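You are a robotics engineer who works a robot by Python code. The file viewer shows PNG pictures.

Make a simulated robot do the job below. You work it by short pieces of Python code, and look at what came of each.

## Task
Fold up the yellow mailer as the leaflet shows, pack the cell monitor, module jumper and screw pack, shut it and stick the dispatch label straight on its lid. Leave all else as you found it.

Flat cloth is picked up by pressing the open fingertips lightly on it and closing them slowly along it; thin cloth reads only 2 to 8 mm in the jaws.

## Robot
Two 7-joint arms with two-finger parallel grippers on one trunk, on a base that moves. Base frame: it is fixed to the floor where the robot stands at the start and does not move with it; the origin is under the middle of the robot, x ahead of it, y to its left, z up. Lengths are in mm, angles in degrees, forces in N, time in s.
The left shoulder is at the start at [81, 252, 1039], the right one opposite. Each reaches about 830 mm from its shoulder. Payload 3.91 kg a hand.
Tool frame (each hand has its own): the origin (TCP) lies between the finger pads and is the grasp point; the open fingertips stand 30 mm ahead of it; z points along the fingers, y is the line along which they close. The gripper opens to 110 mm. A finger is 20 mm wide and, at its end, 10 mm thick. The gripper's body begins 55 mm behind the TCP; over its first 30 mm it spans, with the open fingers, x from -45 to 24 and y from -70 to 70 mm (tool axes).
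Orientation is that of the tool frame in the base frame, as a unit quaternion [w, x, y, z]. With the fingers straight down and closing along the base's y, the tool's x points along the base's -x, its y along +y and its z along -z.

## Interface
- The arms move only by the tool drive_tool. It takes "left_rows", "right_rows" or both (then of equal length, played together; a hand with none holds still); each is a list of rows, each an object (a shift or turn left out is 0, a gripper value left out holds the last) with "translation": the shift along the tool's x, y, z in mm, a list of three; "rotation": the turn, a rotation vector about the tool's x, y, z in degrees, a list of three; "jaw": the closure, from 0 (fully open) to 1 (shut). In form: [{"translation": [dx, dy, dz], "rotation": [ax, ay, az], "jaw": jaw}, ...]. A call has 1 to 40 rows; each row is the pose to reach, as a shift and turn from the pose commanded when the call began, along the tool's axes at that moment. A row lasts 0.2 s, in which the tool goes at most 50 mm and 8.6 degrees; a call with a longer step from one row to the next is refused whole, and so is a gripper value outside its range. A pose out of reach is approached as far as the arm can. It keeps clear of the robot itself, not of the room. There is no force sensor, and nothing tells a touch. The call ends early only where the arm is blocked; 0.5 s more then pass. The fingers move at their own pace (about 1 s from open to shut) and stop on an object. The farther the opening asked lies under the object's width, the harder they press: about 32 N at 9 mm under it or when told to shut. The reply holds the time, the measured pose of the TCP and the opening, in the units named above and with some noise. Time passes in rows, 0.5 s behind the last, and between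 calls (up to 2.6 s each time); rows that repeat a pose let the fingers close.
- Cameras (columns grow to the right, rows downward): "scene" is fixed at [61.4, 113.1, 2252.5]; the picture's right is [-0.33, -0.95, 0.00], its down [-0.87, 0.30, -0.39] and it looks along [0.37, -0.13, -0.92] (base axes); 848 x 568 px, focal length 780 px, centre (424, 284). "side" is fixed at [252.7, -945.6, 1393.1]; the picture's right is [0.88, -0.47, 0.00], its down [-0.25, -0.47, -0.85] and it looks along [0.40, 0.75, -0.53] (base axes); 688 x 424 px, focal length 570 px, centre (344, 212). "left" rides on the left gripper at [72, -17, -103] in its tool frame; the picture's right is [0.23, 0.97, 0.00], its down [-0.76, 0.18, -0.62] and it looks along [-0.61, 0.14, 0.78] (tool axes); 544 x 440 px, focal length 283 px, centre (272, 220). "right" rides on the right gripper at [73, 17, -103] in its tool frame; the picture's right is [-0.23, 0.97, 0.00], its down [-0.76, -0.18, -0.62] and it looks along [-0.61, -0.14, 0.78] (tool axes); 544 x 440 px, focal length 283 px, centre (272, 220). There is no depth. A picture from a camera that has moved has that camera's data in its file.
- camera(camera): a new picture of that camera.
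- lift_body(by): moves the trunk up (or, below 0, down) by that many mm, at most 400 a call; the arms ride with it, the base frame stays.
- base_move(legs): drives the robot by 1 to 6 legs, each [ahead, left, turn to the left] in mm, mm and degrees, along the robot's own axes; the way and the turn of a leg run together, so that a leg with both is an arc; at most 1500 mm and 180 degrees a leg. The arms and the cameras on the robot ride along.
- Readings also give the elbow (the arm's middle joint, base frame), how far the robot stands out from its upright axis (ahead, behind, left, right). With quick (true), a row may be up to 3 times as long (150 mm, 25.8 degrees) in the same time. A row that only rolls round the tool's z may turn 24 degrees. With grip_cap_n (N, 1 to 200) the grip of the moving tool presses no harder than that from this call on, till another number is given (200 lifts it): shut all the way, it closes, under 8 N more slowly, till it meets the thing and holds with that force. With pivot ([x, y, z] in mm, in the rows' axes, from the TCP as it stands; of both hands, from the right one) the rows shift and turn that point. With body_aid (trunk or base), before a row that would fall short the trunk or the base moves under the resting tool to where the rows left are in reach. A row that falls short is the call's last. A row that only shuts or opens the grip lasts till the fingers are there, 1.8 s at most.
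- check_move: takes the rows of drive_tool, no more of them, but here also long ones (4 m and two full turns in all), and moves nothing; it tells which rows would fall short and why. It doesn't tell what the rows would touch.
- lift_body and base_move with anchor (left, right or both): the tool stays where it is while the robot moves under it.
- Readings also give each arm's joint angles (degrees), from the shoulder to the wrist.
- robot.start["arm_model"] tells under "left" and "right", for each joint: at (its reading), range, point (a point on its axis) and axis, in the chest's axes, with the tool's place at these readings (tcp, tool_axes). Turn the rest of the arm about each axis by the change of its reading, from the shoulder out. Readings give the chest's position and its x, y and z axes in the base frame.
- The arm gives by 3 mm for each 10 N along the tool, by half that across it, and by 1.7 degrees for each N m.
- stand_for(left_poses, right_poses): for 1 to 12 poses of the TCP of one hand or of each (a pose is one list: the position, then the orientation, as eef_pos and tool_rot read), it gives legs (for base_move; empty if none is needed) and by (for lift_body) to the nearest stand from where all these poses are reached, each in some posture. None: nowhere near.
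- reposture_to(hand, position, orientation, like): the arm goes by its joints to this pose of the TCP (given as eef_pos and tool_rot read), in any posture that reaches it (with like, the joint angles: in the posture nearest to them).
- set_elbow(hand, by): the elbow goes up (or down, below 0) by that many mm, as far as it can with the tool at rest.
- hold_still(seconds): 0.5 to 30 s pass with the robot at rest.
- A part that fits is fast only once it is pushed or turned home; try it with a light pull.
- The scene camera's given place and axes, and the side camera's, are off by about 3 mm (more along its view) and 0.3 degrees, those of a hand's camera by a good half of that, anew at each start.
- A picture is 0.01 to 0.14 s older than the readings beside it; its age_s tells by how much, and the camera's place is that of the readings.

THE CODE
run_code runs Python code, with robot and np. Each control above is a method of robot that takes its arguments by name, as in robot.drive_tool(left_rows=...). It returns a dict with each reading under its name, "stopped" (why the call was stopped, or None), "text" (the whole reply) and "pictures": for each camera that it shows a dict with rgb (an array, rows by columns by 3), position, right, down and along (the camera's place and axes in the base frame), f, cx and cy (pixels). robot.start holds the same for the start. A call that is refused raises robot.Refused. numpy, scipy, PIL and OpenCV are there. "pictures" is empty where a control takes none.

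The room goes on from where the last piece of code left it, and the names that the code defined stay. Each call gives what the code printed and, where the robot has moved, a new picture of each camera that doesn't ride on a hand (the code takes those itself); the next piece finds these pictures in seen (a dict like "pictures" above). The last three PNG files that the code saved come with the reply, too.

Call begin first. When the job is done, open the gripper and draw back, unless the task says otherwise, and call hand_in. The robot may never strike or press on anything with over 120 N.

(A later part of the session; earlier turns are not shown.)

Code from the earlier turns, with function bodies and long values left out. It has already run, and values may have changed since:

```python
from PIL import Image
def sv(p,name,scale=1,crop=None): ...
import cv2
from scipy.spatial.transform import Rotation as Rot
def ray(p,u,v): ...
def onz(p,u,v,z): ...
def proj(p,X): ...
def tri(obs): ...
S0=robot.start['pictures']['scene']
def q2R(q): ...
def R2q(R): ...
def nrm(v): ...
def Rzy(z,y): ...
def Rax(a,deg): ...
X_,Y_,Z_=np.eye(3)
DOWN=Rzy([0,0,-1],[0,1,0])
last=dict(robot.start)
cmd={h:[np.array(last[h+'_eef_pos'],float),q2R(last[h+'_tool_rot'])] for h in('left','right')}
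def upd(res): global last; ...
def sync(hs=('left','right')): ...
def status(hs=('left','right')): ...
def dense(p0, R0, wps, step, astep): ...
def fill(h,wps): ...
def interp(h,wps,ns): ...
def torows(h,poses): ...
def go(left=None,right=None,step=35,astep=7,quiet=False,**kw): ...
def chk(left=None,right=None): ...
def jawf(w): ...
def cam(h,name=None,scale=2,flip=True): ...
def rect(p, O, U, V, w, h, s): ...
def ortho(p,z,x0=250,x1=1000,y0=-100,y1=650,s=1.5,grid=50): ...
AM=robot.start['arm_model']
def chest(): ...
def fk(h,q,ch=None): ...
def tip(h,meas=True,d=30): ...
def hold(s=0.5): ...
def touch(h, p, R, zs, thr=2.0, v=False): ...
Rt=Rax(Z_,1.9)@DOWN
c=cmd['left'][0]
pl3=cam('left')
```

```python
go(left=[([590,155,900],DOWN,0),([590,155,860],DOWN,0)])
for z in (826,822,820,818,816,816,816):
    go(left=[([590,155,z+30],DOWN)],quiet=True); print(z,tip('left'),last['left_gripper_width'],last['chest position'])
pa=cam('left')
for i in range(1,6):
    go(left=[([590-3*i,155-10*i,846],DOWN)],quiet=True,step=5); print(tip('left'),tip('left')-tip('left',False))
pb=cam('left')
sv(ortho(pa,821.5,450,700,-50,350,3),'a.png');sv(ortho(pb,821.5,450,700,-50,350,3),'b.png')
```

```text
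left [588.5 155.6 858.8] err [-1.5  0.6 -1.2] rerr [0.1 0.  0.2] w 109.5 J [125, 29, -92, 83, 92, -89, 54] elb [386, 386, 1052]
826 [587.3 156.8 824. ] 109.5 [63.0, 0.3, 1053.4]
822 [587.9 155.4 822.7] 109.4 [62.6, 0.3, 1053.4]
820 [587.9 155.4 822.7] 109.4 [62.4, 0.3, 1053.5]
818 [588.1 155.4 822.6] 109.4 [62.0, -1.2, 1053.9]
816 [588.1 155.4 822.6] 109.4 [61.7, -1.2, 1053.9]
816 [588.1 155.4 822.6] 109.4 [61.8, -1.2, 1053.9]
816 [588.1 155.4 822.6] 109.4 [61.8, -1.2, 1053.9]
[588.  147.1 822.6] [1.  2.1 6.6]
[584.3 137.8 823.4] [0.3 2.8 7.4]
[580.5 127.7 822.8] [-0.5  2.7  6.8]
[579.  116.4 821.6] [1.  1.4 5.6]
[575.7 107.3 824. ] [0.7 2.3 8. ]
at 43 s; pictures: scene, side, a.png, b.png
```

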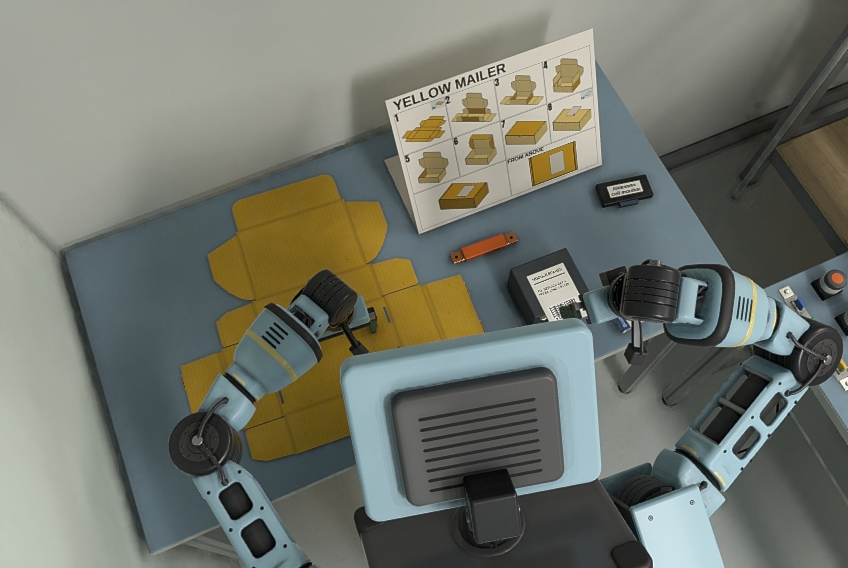

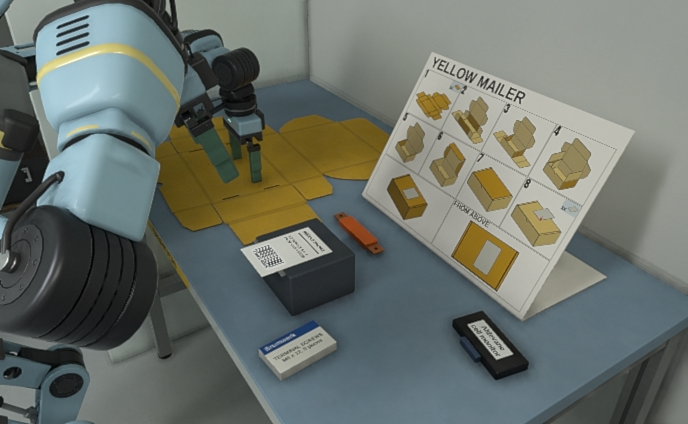

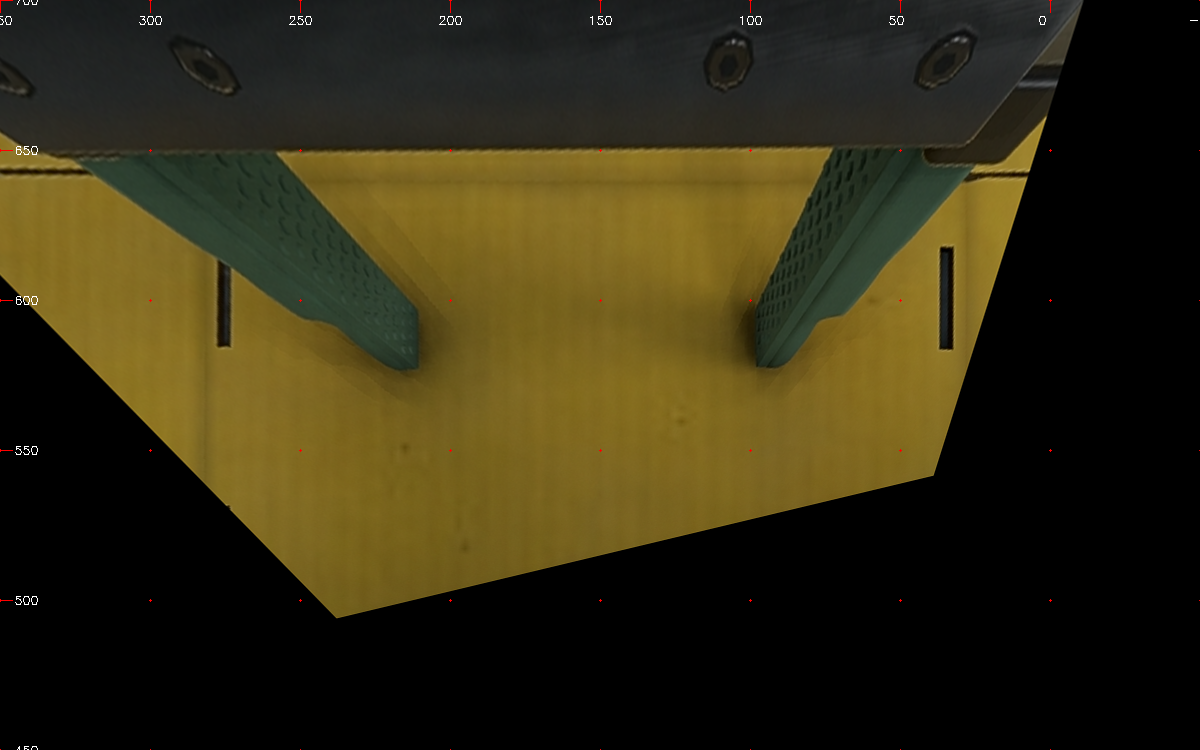

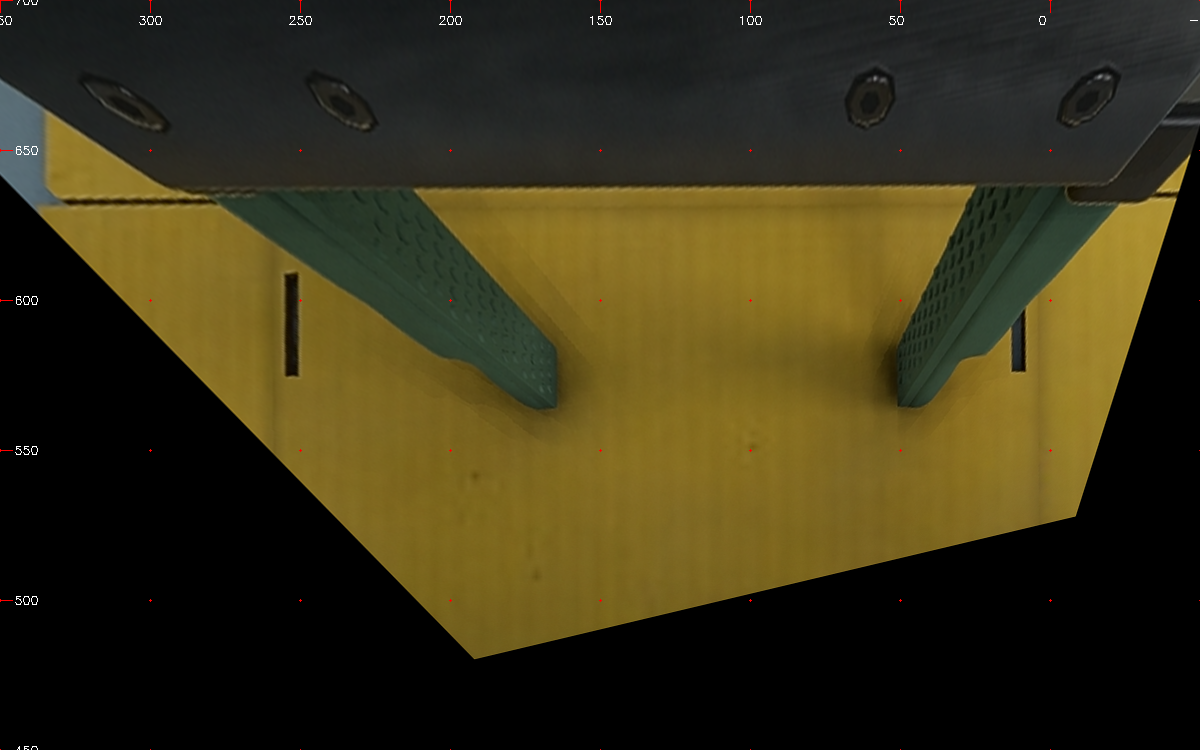

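```python
go(left=[([575,105,880],DOWN,0),([600,160,880],DOWN,0),([600,160,848],DOWN,0),([560,100,848],DOWN,0),([560,100,890],DOWN,0),([470,100,1040],DOWN)],step=20)
pl3=cam('left')
sv(ortho(pl3,822,300,750,-220,420,2),'b.png')
```

```text
left [ 469.8   99.7 1039.4] err [-0.2 -0.3 -0.6] rerr [0.1 0.  0.2] w 109.7 J [144, 28, -84, 100, 111, -102, 76] elb [366, 381, 1152]
at 48 s; pictures: scene, side, b.png
```

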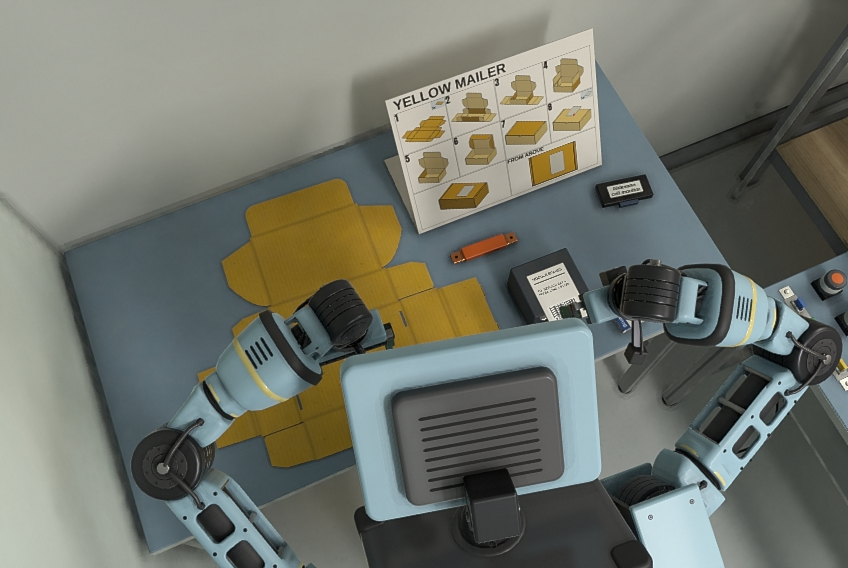

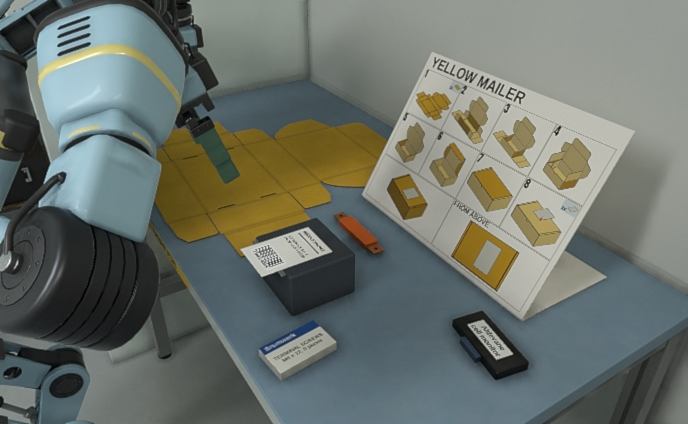

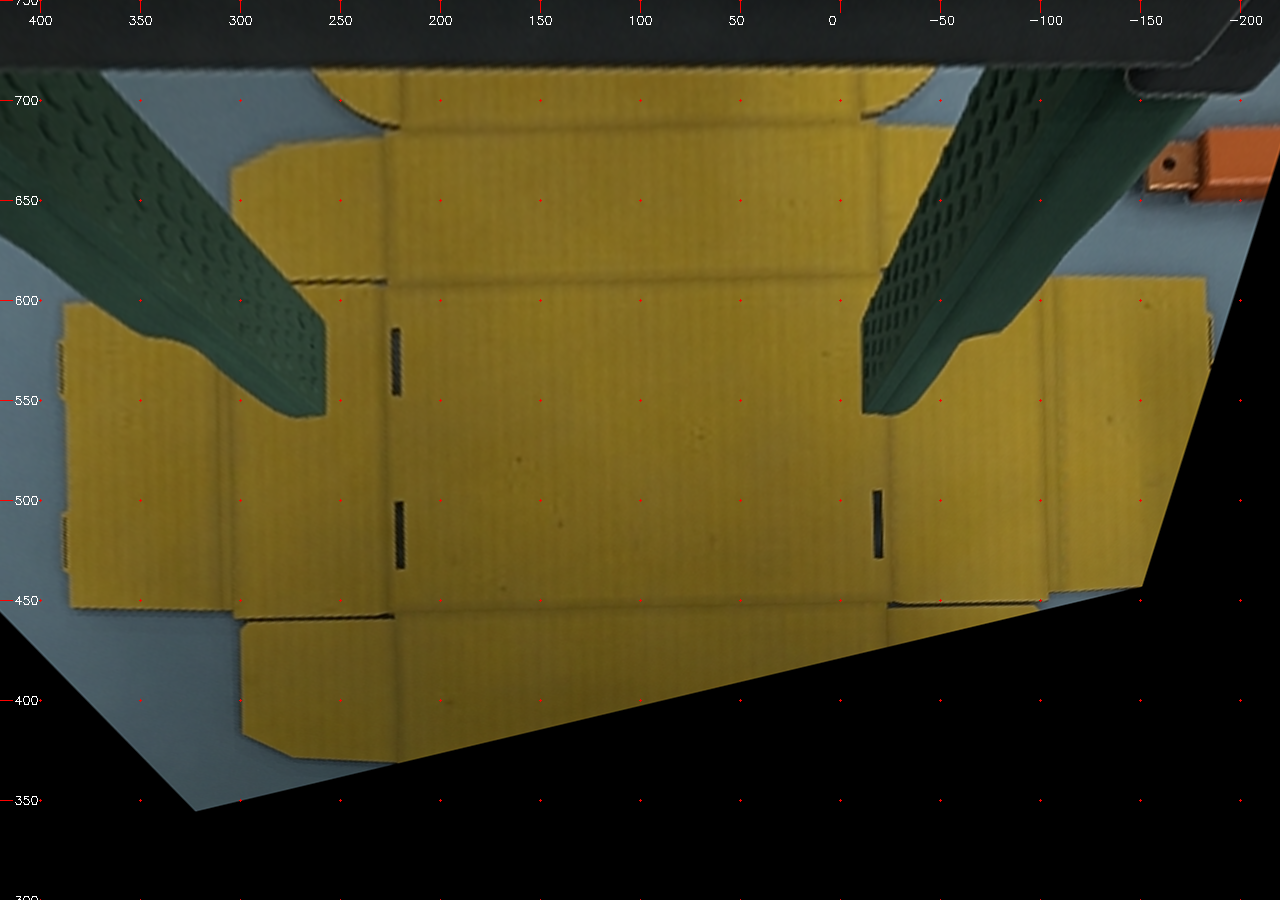

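```python
HW,HL=81.7,125.5
def T4(R=np.eye(3),t=(0,0,0)):
    T=np.eye(4);T[:3,:3]=R;T[:3,3]=t;return T
def hinge(pt,ax,deg):
    R=Rax(ax,deg); pt=np.array([pt[0],pt[1],0.]); return T4(R,pt-R@pt)
def mir(P,s): return [(a,b*s) for a,b in P]
PAN={'base':(None,None,None,[(-HW,-HL),(-HW,HL),(HW,HL),(HW,-HL)]),
 'front':('base',(-HW,0),(0,1,0),[(-HW,-123),(-HW-76.5,-123),(-HW-76.5,-10),(-HW-66,0),(-HW-76.5,10),(-HW-76.5,123),(-HW,123)]),
 'back':('base',(HW,0),(0,-1,0),[(HW,-123),(HW+77.5,-123),(HW+77.5,123),(HW,123)]),
 'lid':('back',(HW+77.5,0),(0,-1,0),[(159.2,-115),(316,-115),(316,115),(159.2,115)]),
 'tuck':('lid',(316,0),(0,-1,0),[(316,-110),(372,-110),(388,-95),(388,95),(372,110),(316,110)])}
for s,n in((1,'L'),(-1,'R')):
    ax=(s,0,0)
    PAN['fe'+n]=('front',(0,123*s),ax,mir([(-85,123),(-85,197),(-88,200),(-140,200),(-153,176),(-156,123)],s))
    PAN['be'+n]=('back',(0,123*s),ax,mir([(85,123),(85,197),(88,200),(140,200),(153,176),(156,123)],s))
    PAN['side'+n]=('base',(0,HL*s),ax,mir([(-83,HL),(-83,203.5),(83,203.5),(83,HL)],s))
    PAN['sp'+n]=('side'+n,(0,203.5*s),ax,mir([(-79.5,203.5),(-79.5,210),(79.5,210),(79.5,203.5)],s))
    PAN['in'+n]=('sp'+n,(0,210*s),ax,mir([(-79.5,210),(-77,286),(-58,286),(-58,289),(-29,289),(-29,286),(29,286),(29,289),(58,289),(58,286),(77,286),(79.5,210)],s))
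    PAN['w'+n]=('lid',(0,115*s),ax,mir([(161,115),(164,130),(175,148),(198,167),(230,183),(288,183),(311,115)],s))
BX=dict(x=528.5,y=101,yaw=1.3)
ANG={k:0. for k in PAN}
def BT(B=None):
    B=B or BX; return T4(Rax(Z_,B['yaw']),(B['x'],B['y'],B.get('z',821.)))
def panT(A=None,B=None):
    A={**ANG,**(A or {})}; T={'base':BT(B)}
    for k,(par,pt,ax,poly) in PAN.items():
        if par: T[k]=T[par]@hinge(pt,ax,A[k])
    return T
def pp(k,u,v,w=0,A=None,B=None): return (panT(A,B)[k]@np.array([u,v,w,1.]))[:3]
def bw(u,v,z): 
    p=BT()@np.array([u,v,0,1.]); return np.array([p[0],p[1],820+z])
def bR(R): return Rax(Z_,BX['yaw'])@R
def wb(P):
    q=np.linalg.inv(BT())@np.append(P,1); return np.array([q[0],q[1],P[2]-820])
def overlay(p,name=None,A=None,B=None,scale=2,flip=None,only=None,crop=None):
    im=cv2.resize(p['rgb'],None,fx=scale,fy=scale,interpolation=cv2.INTER_CUBIC)
    T=panT(A,B)
    for k,(par,pt,ax,poly) in PAN.items():
        if only is not None and k not in only: continue
        P=np.array([(T[k]@np.array([a,b,0,1.]))[:3] for a,b in poly])
        for i in range(len(P)):
            seg=np.linspace(P[i],P[(i+1)%len(P)],max(2,int(np.linalg.norm(P[i]-P[(i+1)%len(P)])/4)))
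            seg=seg[(seg-p['position'])@p['along']>20]
            if len(seg):
                for q in proj(p,seg)*scale:
                    if abs(q).max()<1e4: cv2.circle(im,(int(q[0]),int(q[1])),1,(255,0,0),-1)
    if flip is None: flip=p['f']<300
    if flip: im=np.ascontiguousarray(im[::-1,::-1])
    if crop: im=im[int(crop[1]*scale):int(crop[3]*scale),int(crop[0]*scale):int(crop[2]*scale)]
    if name: Image.fromarray(im).save(name)
    return im
overlay(pl3,'a.png'); overlay(seen['scene'],'b.png',scale=3,crop=(170,150,560,480))
def TP(tipp,R,off=(0,0,30)): return np.array(tipp,float)-R@np.array(off,float)
RL90=Rzy([0,0,-1],[1,0,0]); RR90=Rzy([0,0,-1],[-1,0,0])
print(RL90[:,0],RR90[:,0])
Rh=bR(Rax(X_,25)@RR90); print(Rh[:,2])
print(chk(right=[(TP(bw(20,-70,100),Rh),Rh),(TP(bw(20,-70,0),Rh),Rh)]))
print(chk(left=[(TP(bw(-105,75,100),RL90),RL90),(TP(bw(-105,75,0),RL90),RL90)]))
```

```text
[-0.  1.  0.] [-0. -1. -0.]
[-0.   0.4 -0.9]
every row is in reach
every row is in reach
at 48 s; pictures: scene, side, a.png, b.png
```

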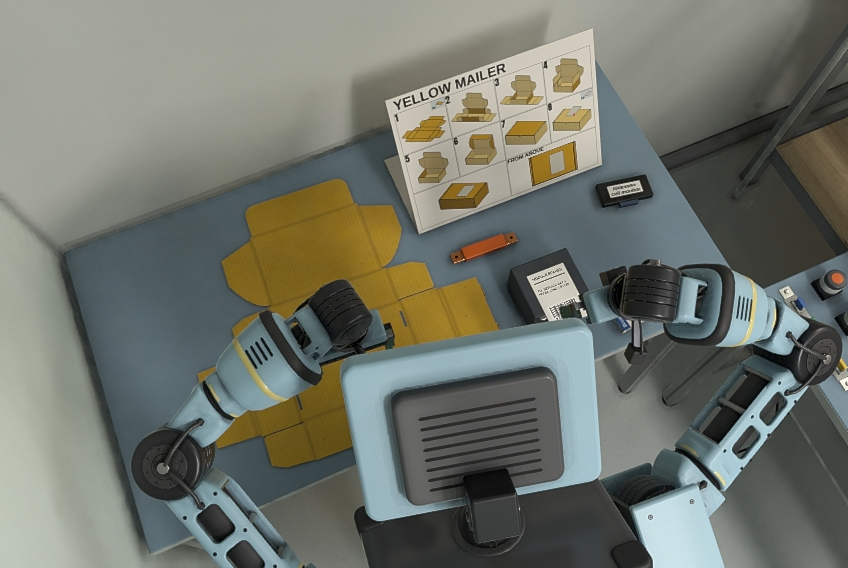

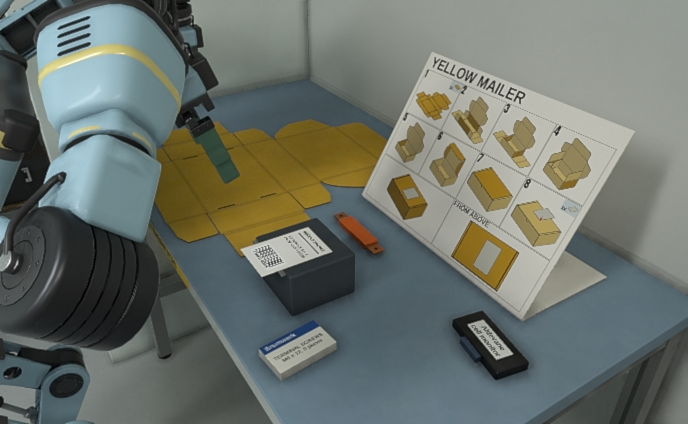

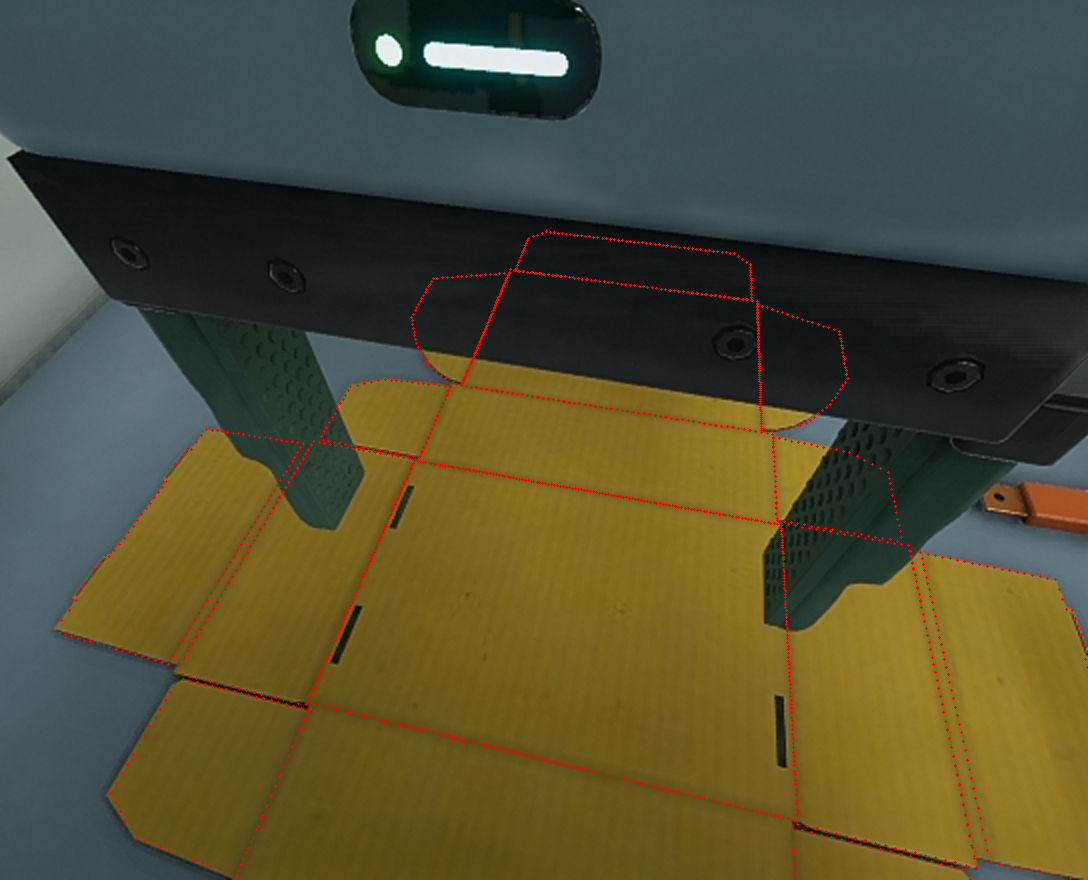

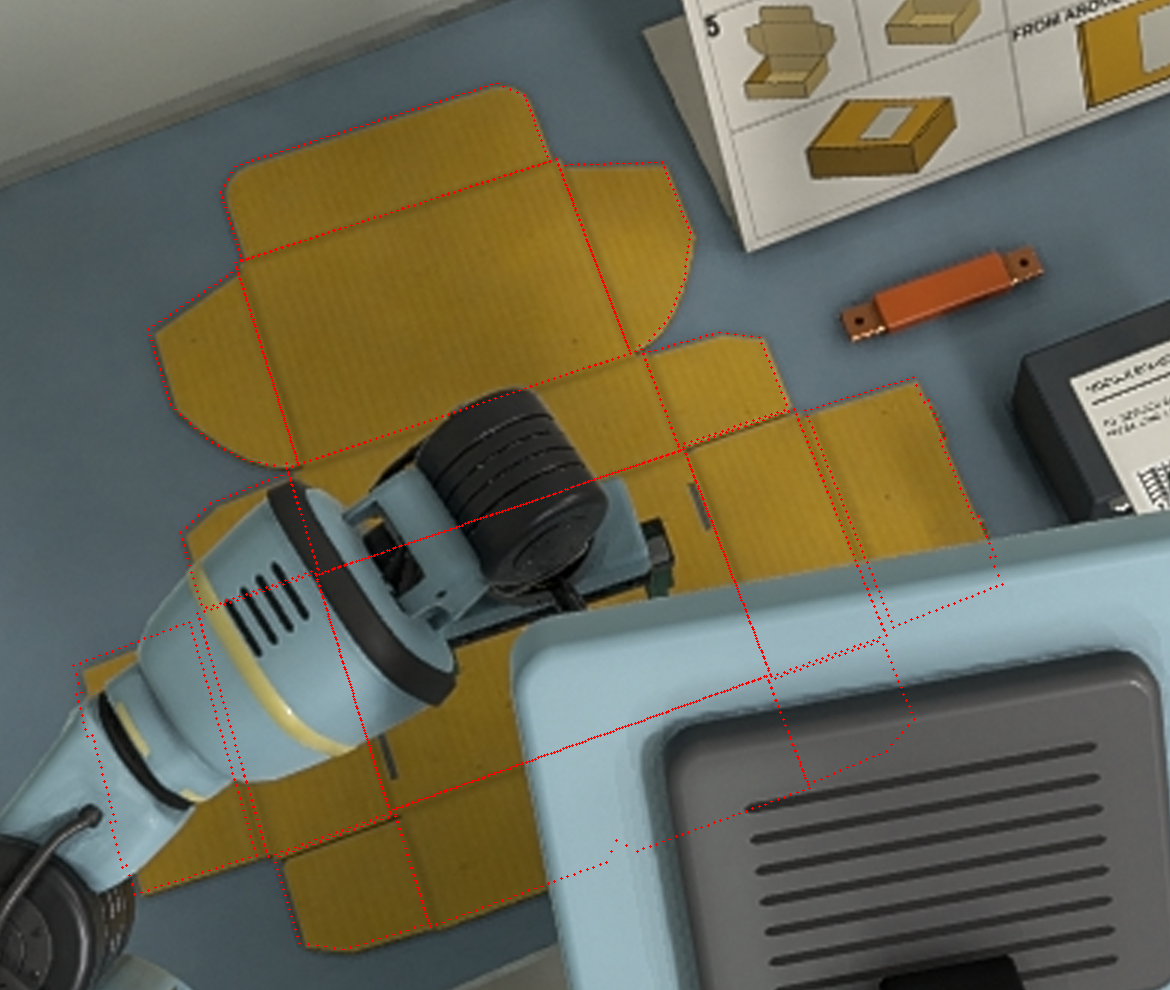

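```python
res=robot.base_move(legs=[[0,-60,0]]); upd(res); sync(); print(res['text'])
Rf=bR(RL90)
go(left=[(TP(bw(-110,75,120),Rf),Rf,0)]); print(last['stands out'])
go(right=[(TP(bw(20,-200,180),Rh),Rh,jawf(60)),(TP(bw(20,-70,60),Rh),Rh),(TP(bw(20,-70,20),Rh),Rh)]); print(last['stands out'])
pl=cam('left');overlay(pl,'a.png');pr=cam('right');overlay(pr,'b.png')
```

```text
time_s: 49.5
left_eef_pos: [469.7, 40.8, 1038.6]
left_tool_rot: [0.0, -0.002, 1.0, 0.001]
left_gripper_width: 109.7
left_joint angles: [144.3, 27.9, -84.0, 99.8, 111.3, -102.0, 75.4]
left_elbow: [365.5, 321.4, 1153.0]
right_eef_pos: [404.0, -360.5, 1097.5]
right_tool_rot: [0.174, 0.002, 0.985, 0.001]
right_gripper_width: 110.2
right_joint angles: [144.7, 64.8, -65.3, 124.5, 105.8, -110.6, 62.9]
right_elbow: [227.8, -600.1, 1113.7]
trunk travel left (down, up): [-304.0, 211.0]
robot x, y, heading: [2.0, -59.8, 0.1]
stands out: [515.0, 315.0, 447.0, 614.0]
chest position: [62.7, -59.0, 1052.9]
chest axes: [[0.8347, -0.0003, -0.5507], [0.0, 1.0, -0.0006], [0.5507, 0.0006, 0.8347]]
left [416.9 174.3 969.8] err [ 0.1  0.8 -0.2] rerr [ 0.  -0.2 -0.2] w 109.7 J [129, 54, -75, 124, 104, -104, -17] elb [295, 442, 1079]
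[487.0, 314.0, 575.0, 616.0]
right [549.3  19.  867.6] err [-1.1  0.2  0.4] rerr [-0.1  0.1  0.1] w 59.8 J [114, 8, -78, 78, 89, -76, -24] elb [411, -330, 999]
[608.0, 314.0, 574.0, 342.0]
at 57 s; pictures: scene, side, a.png, b.png
```

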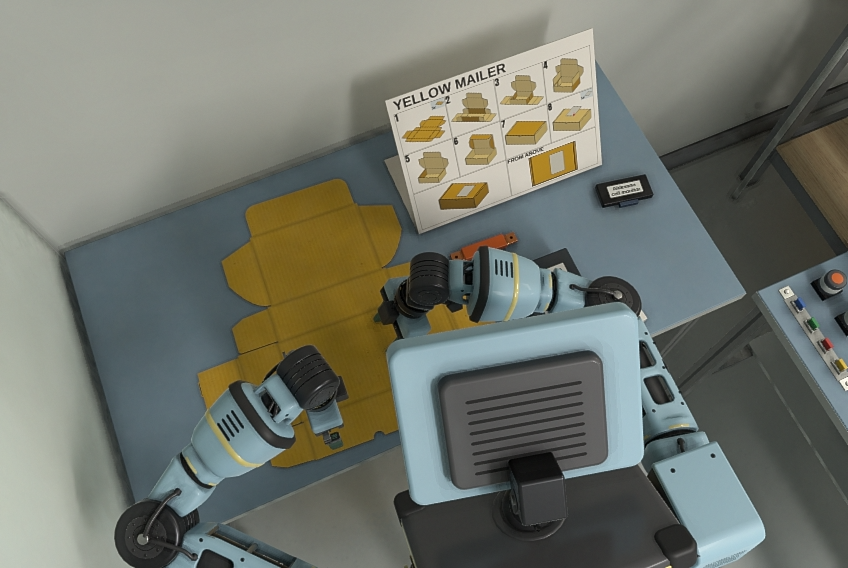

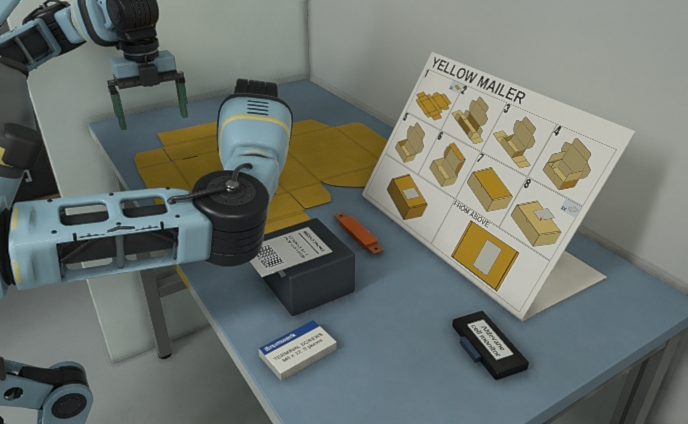

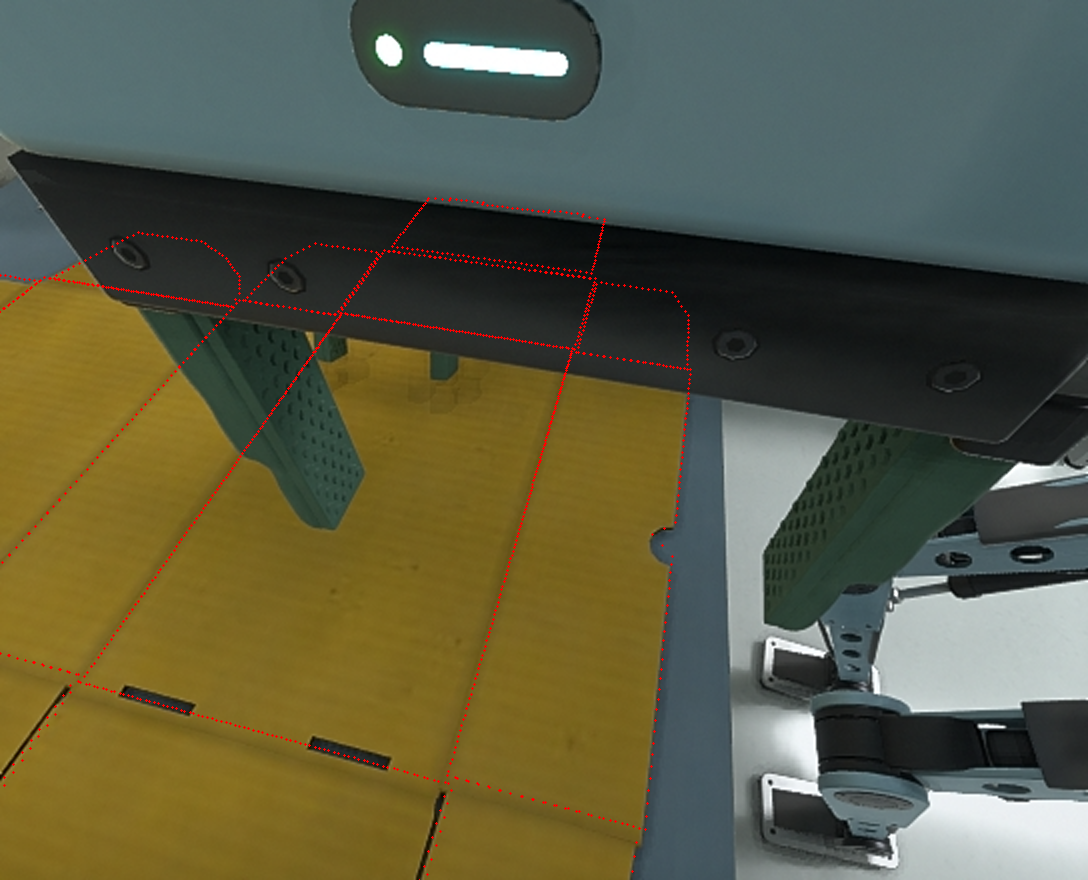

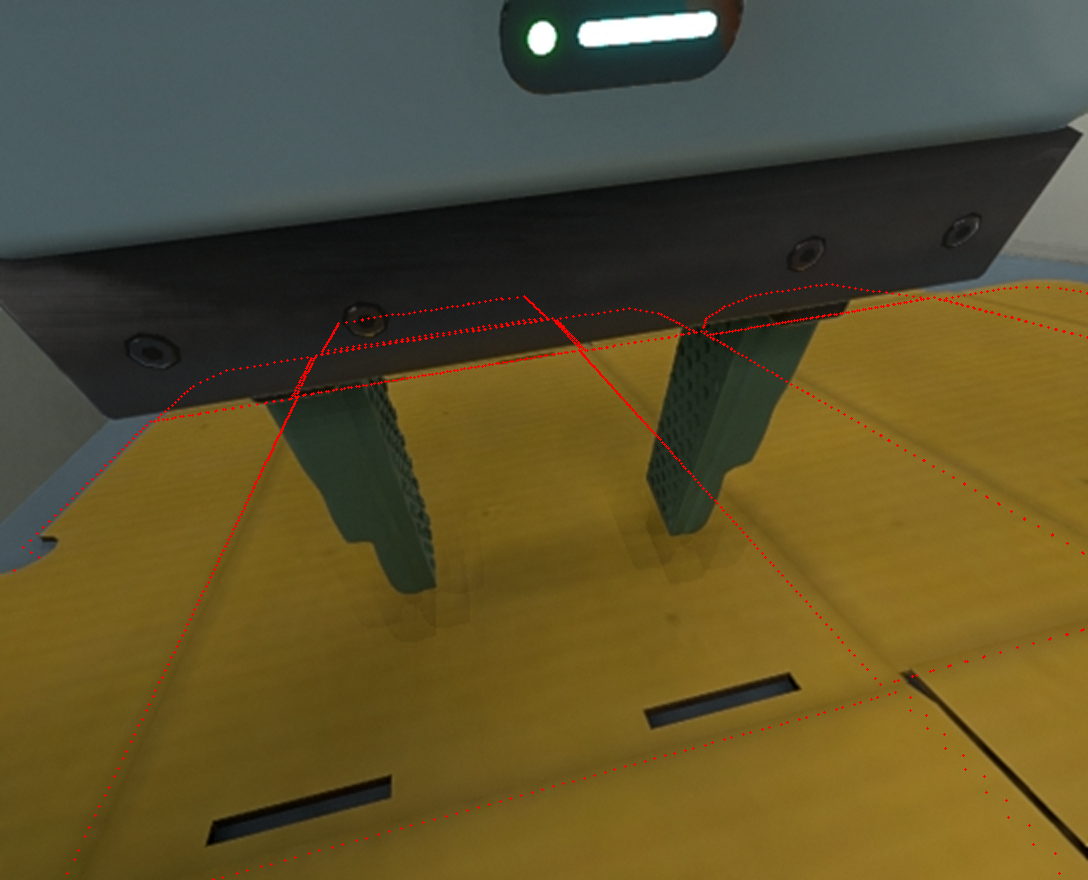

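```python
def armpts(h,q=None):
    p,R,pts=fk(h,last[h+'_joint angles'] if q is None else q)
    E,W=pts[3],pts[5]
    out=[(pts[1]+(E-pts[1])*t,55) for t in(.5,.75)]+[(E,70)]+[(E+(W-E)*t,r) for t,r in((.3,55),(.5,65),(.7,70))]+[(W,62)]
    out+=[(p-R[:,2]*135,45)]+[(p+R@np.array([72,17*(1 if h=='right' else -1),-108]),22)]
    for a in(-45,24):
        for b in(-70,70): out.append((p+R@np.array([a,b,-55]),0)); out.append((p+R@np.array([a,b,-100]),0))
    return out
def clear(h,q=None):
    d={}
    def box(P,lo,hi): return np.linalg.norm(np.maximum(0,np.maximum(np.array(lo)-P,P-np.array(hi))))
    for P,r in armpts(h,q):
        c={'table':box(P,[335,-680,780],[1000,580,820]),'lwall':box(P,[190,538+(P[0]-300)*0.082,0],[2000,900,3000]),'bwall':(945+(590-P[1])*0.082-P[0]),
           'disp':box(P,[435,-365,820],[590,-235,895]),
           'leaf':min(box(P,[738+(z-823)*.565,-530,z-15],[930,-95,z+15]) for z in range(830,1090,25))}
        for k,v in c.items(): d[k]=min(d.get(k,1e9),v-r)
    return {k:int(v) for k,v in d.items() if v<90}
_st=status
def status(hs=('left','right')):
    _st(hs); print('   clear',{h:clear(h) for h in hs})
def elbow(h,by):
    res=robot.set_elbow(hand=h,by=by); upd(res); 
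    if res['stopped']: print(res['stopped'])
    status([h])
elbow('right',60)
print(touch('right',bw(20,-70,0)[:2],Rh,range(832,816,-2),4,True))
Rf=bR(Rax(Y_,-5)@RL90); print(Rf[:,1]*100)
PADN=(0,-55,30)
go(left=[(TP(bw(-167,75,30),Rf,PADN),Rf),(TP(bw(-167,75,6),Rf,PADN),Rf)])
def pt(h,off,meas=True):
    p,R=(np.array(last[h+'_eef_pos']),q2R(last[h+'_tool_rot'])) if meas else cmd[h]
    return p+R@np.array(off,float)
for z in (4,3,2,1,0,-1,-2):
    go(left=[(TP(bw(-167,75,z),Rf,PADN),Rf)],quiet=True); print(z,wb(pt('left',PADN)))
    if wb(pt('left',PADN))[2]-z>1.5: break
pl=cam('left');overlay(pl,'a.png')
```

```text
right [550.3  18.7 868.3] err [-0.1 -0.1  1.1] rerr [-0.1 -0.1  0.1] w 59.8 J [128, 9, -97, 79, 106, -62, -26] elb [412, -336, 1065]
   clear {'right': {'table': 87}}
832 [548.8  32.4 833.7] [-1.2  1.   1.7]
830 [548.8  31.4 831.6] [-1.2 -0.   1.6]
828 [550.1  31.5 829.4] [0.  0.1 1.4]
826 [548.7  30.2 828. ] [-1.4 -1.2  2. ]
824 [548.6  30.6 826.8] [-1.5 -0.8  2.8]
822 [548.6  30.7 826.7] [-1.4 -0.8  4.7]
[548.6  30.7 826.7]
[99.6  2.3  8.7]
left [414.4 172.9 861. ] err [ 2.4 -0.5  0.3] rerr [-0.1  0.2 -0.1] w 109.7 J [118, 58, -82, 131, 85, -93, -16] elb [282, 458, 1027]
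   clear {'left': {'table': 89, 'lwall': 9}}
4 [-164.9   74.3    4.1]
3 [-166.1   74.6    4. ]
2 [-166.1   74.3    2.1]
1 [-167.5   74.7    3. ]
at 65 s; pictures: scene, side, a.png
```

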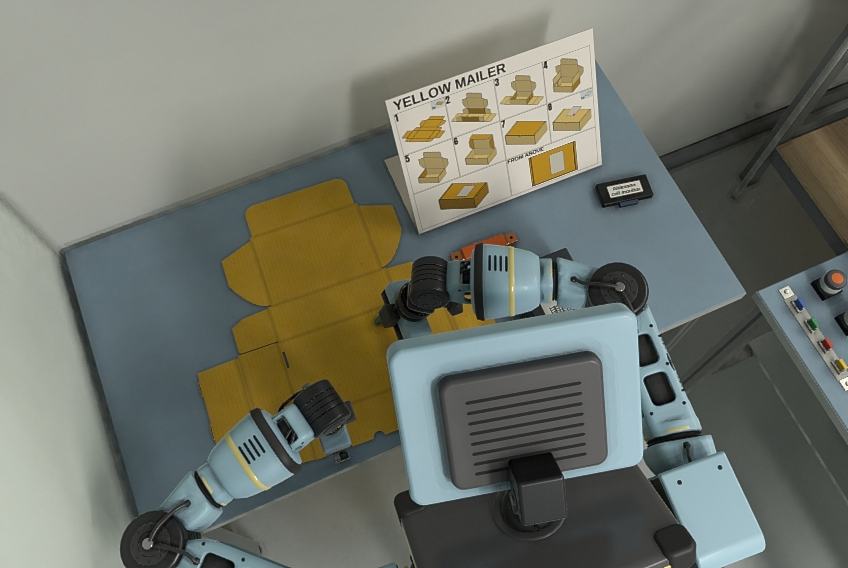

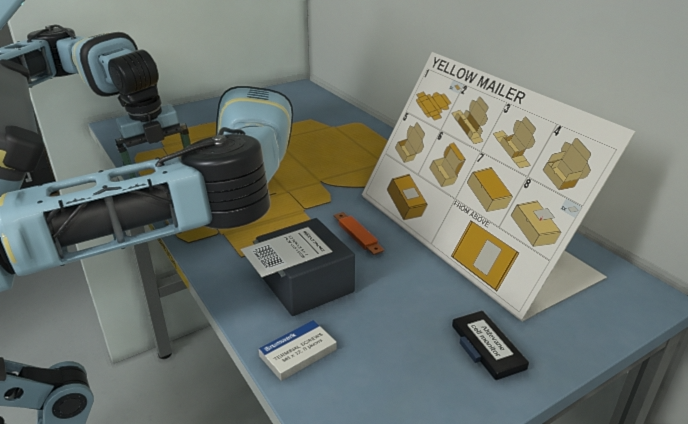

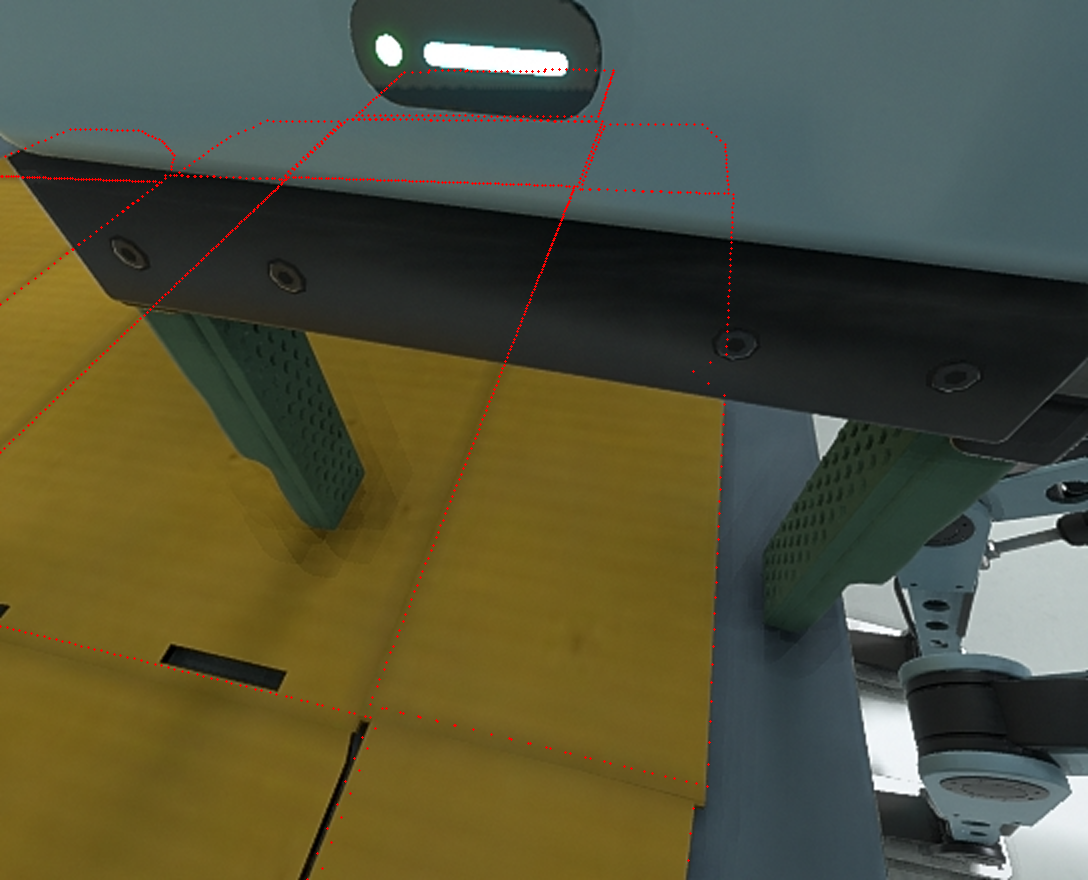

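```python
go(left=[(TP(bw(-167,75,10),Rf,PADN),Rf)],quiet=True)
elbow('left',90)
for z in (3,1,0,-1,-2,-3):
    go(left=[(TP(bw(-167,75,z),Rf,PADN),Rf)],quiet=True); print(z,wb(pt('left',PADN)))
for u,z in ((-164,0),(-161,0),(-159,0),(-157,0),(-156,0)):
    go(left=[(TP(bw(u,75,z),Rf,PADN),Rf)],quiet=True); print(u,z,wb(pt('left',PADN)))
pl=cam('left');overlay(pl,'a.png')
for z in (4,8,14,20):
    u=-HW-np.sqrt(74.0**2-z**2)
    go(left=[(TP(bw(u,75,z),Rf,PADN),Rf)],quiet=True,step=3); print(round(u,1),z,wb(pt('left',PADN)))
pl=cam('left');overlay(pl,'b.png');pr=cam('right');overlay(pr,'c.png')
```

```text
left [411.9 173.1 865.6] err [-0.1 -0.3  0.9] rerr [-0.1 -0.  -0.1] w 109.7 J [142, 57, -110, 132, 91, -79, -15] elb [277, 454, 1102]
   clear {'left': {'lwall': 12}}
3 [-167.4   74.8    3.3]
1 [-165.    75.     2.6]
0 [-166.5   74.8    0.7]
-1 [-166.7   74.8    0.6]
-2 [-166.9   74.8    0.6]
-3 [-166.9   74.7    0.5]
-164 0 [-165.3   76.5    1.2]
-161 0 [-161.8   75.6    1.1]
-159 0 [-159.7   75.1    0.6]
-157 0 [-157.    74.6    1.5]
-156 0 [-156.9   74.6    1.4]
-155.6 4 [-155.8   76.4    4. ]
-155.3 8 [-154.9   75.4    8.5]
-154.4 14 [-153.5   76.5   14.9]
-152.9 20 [-152.2   75.1   19.9]
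at 76 s; pictures: scene, side, a.png, b.png, c.png
```

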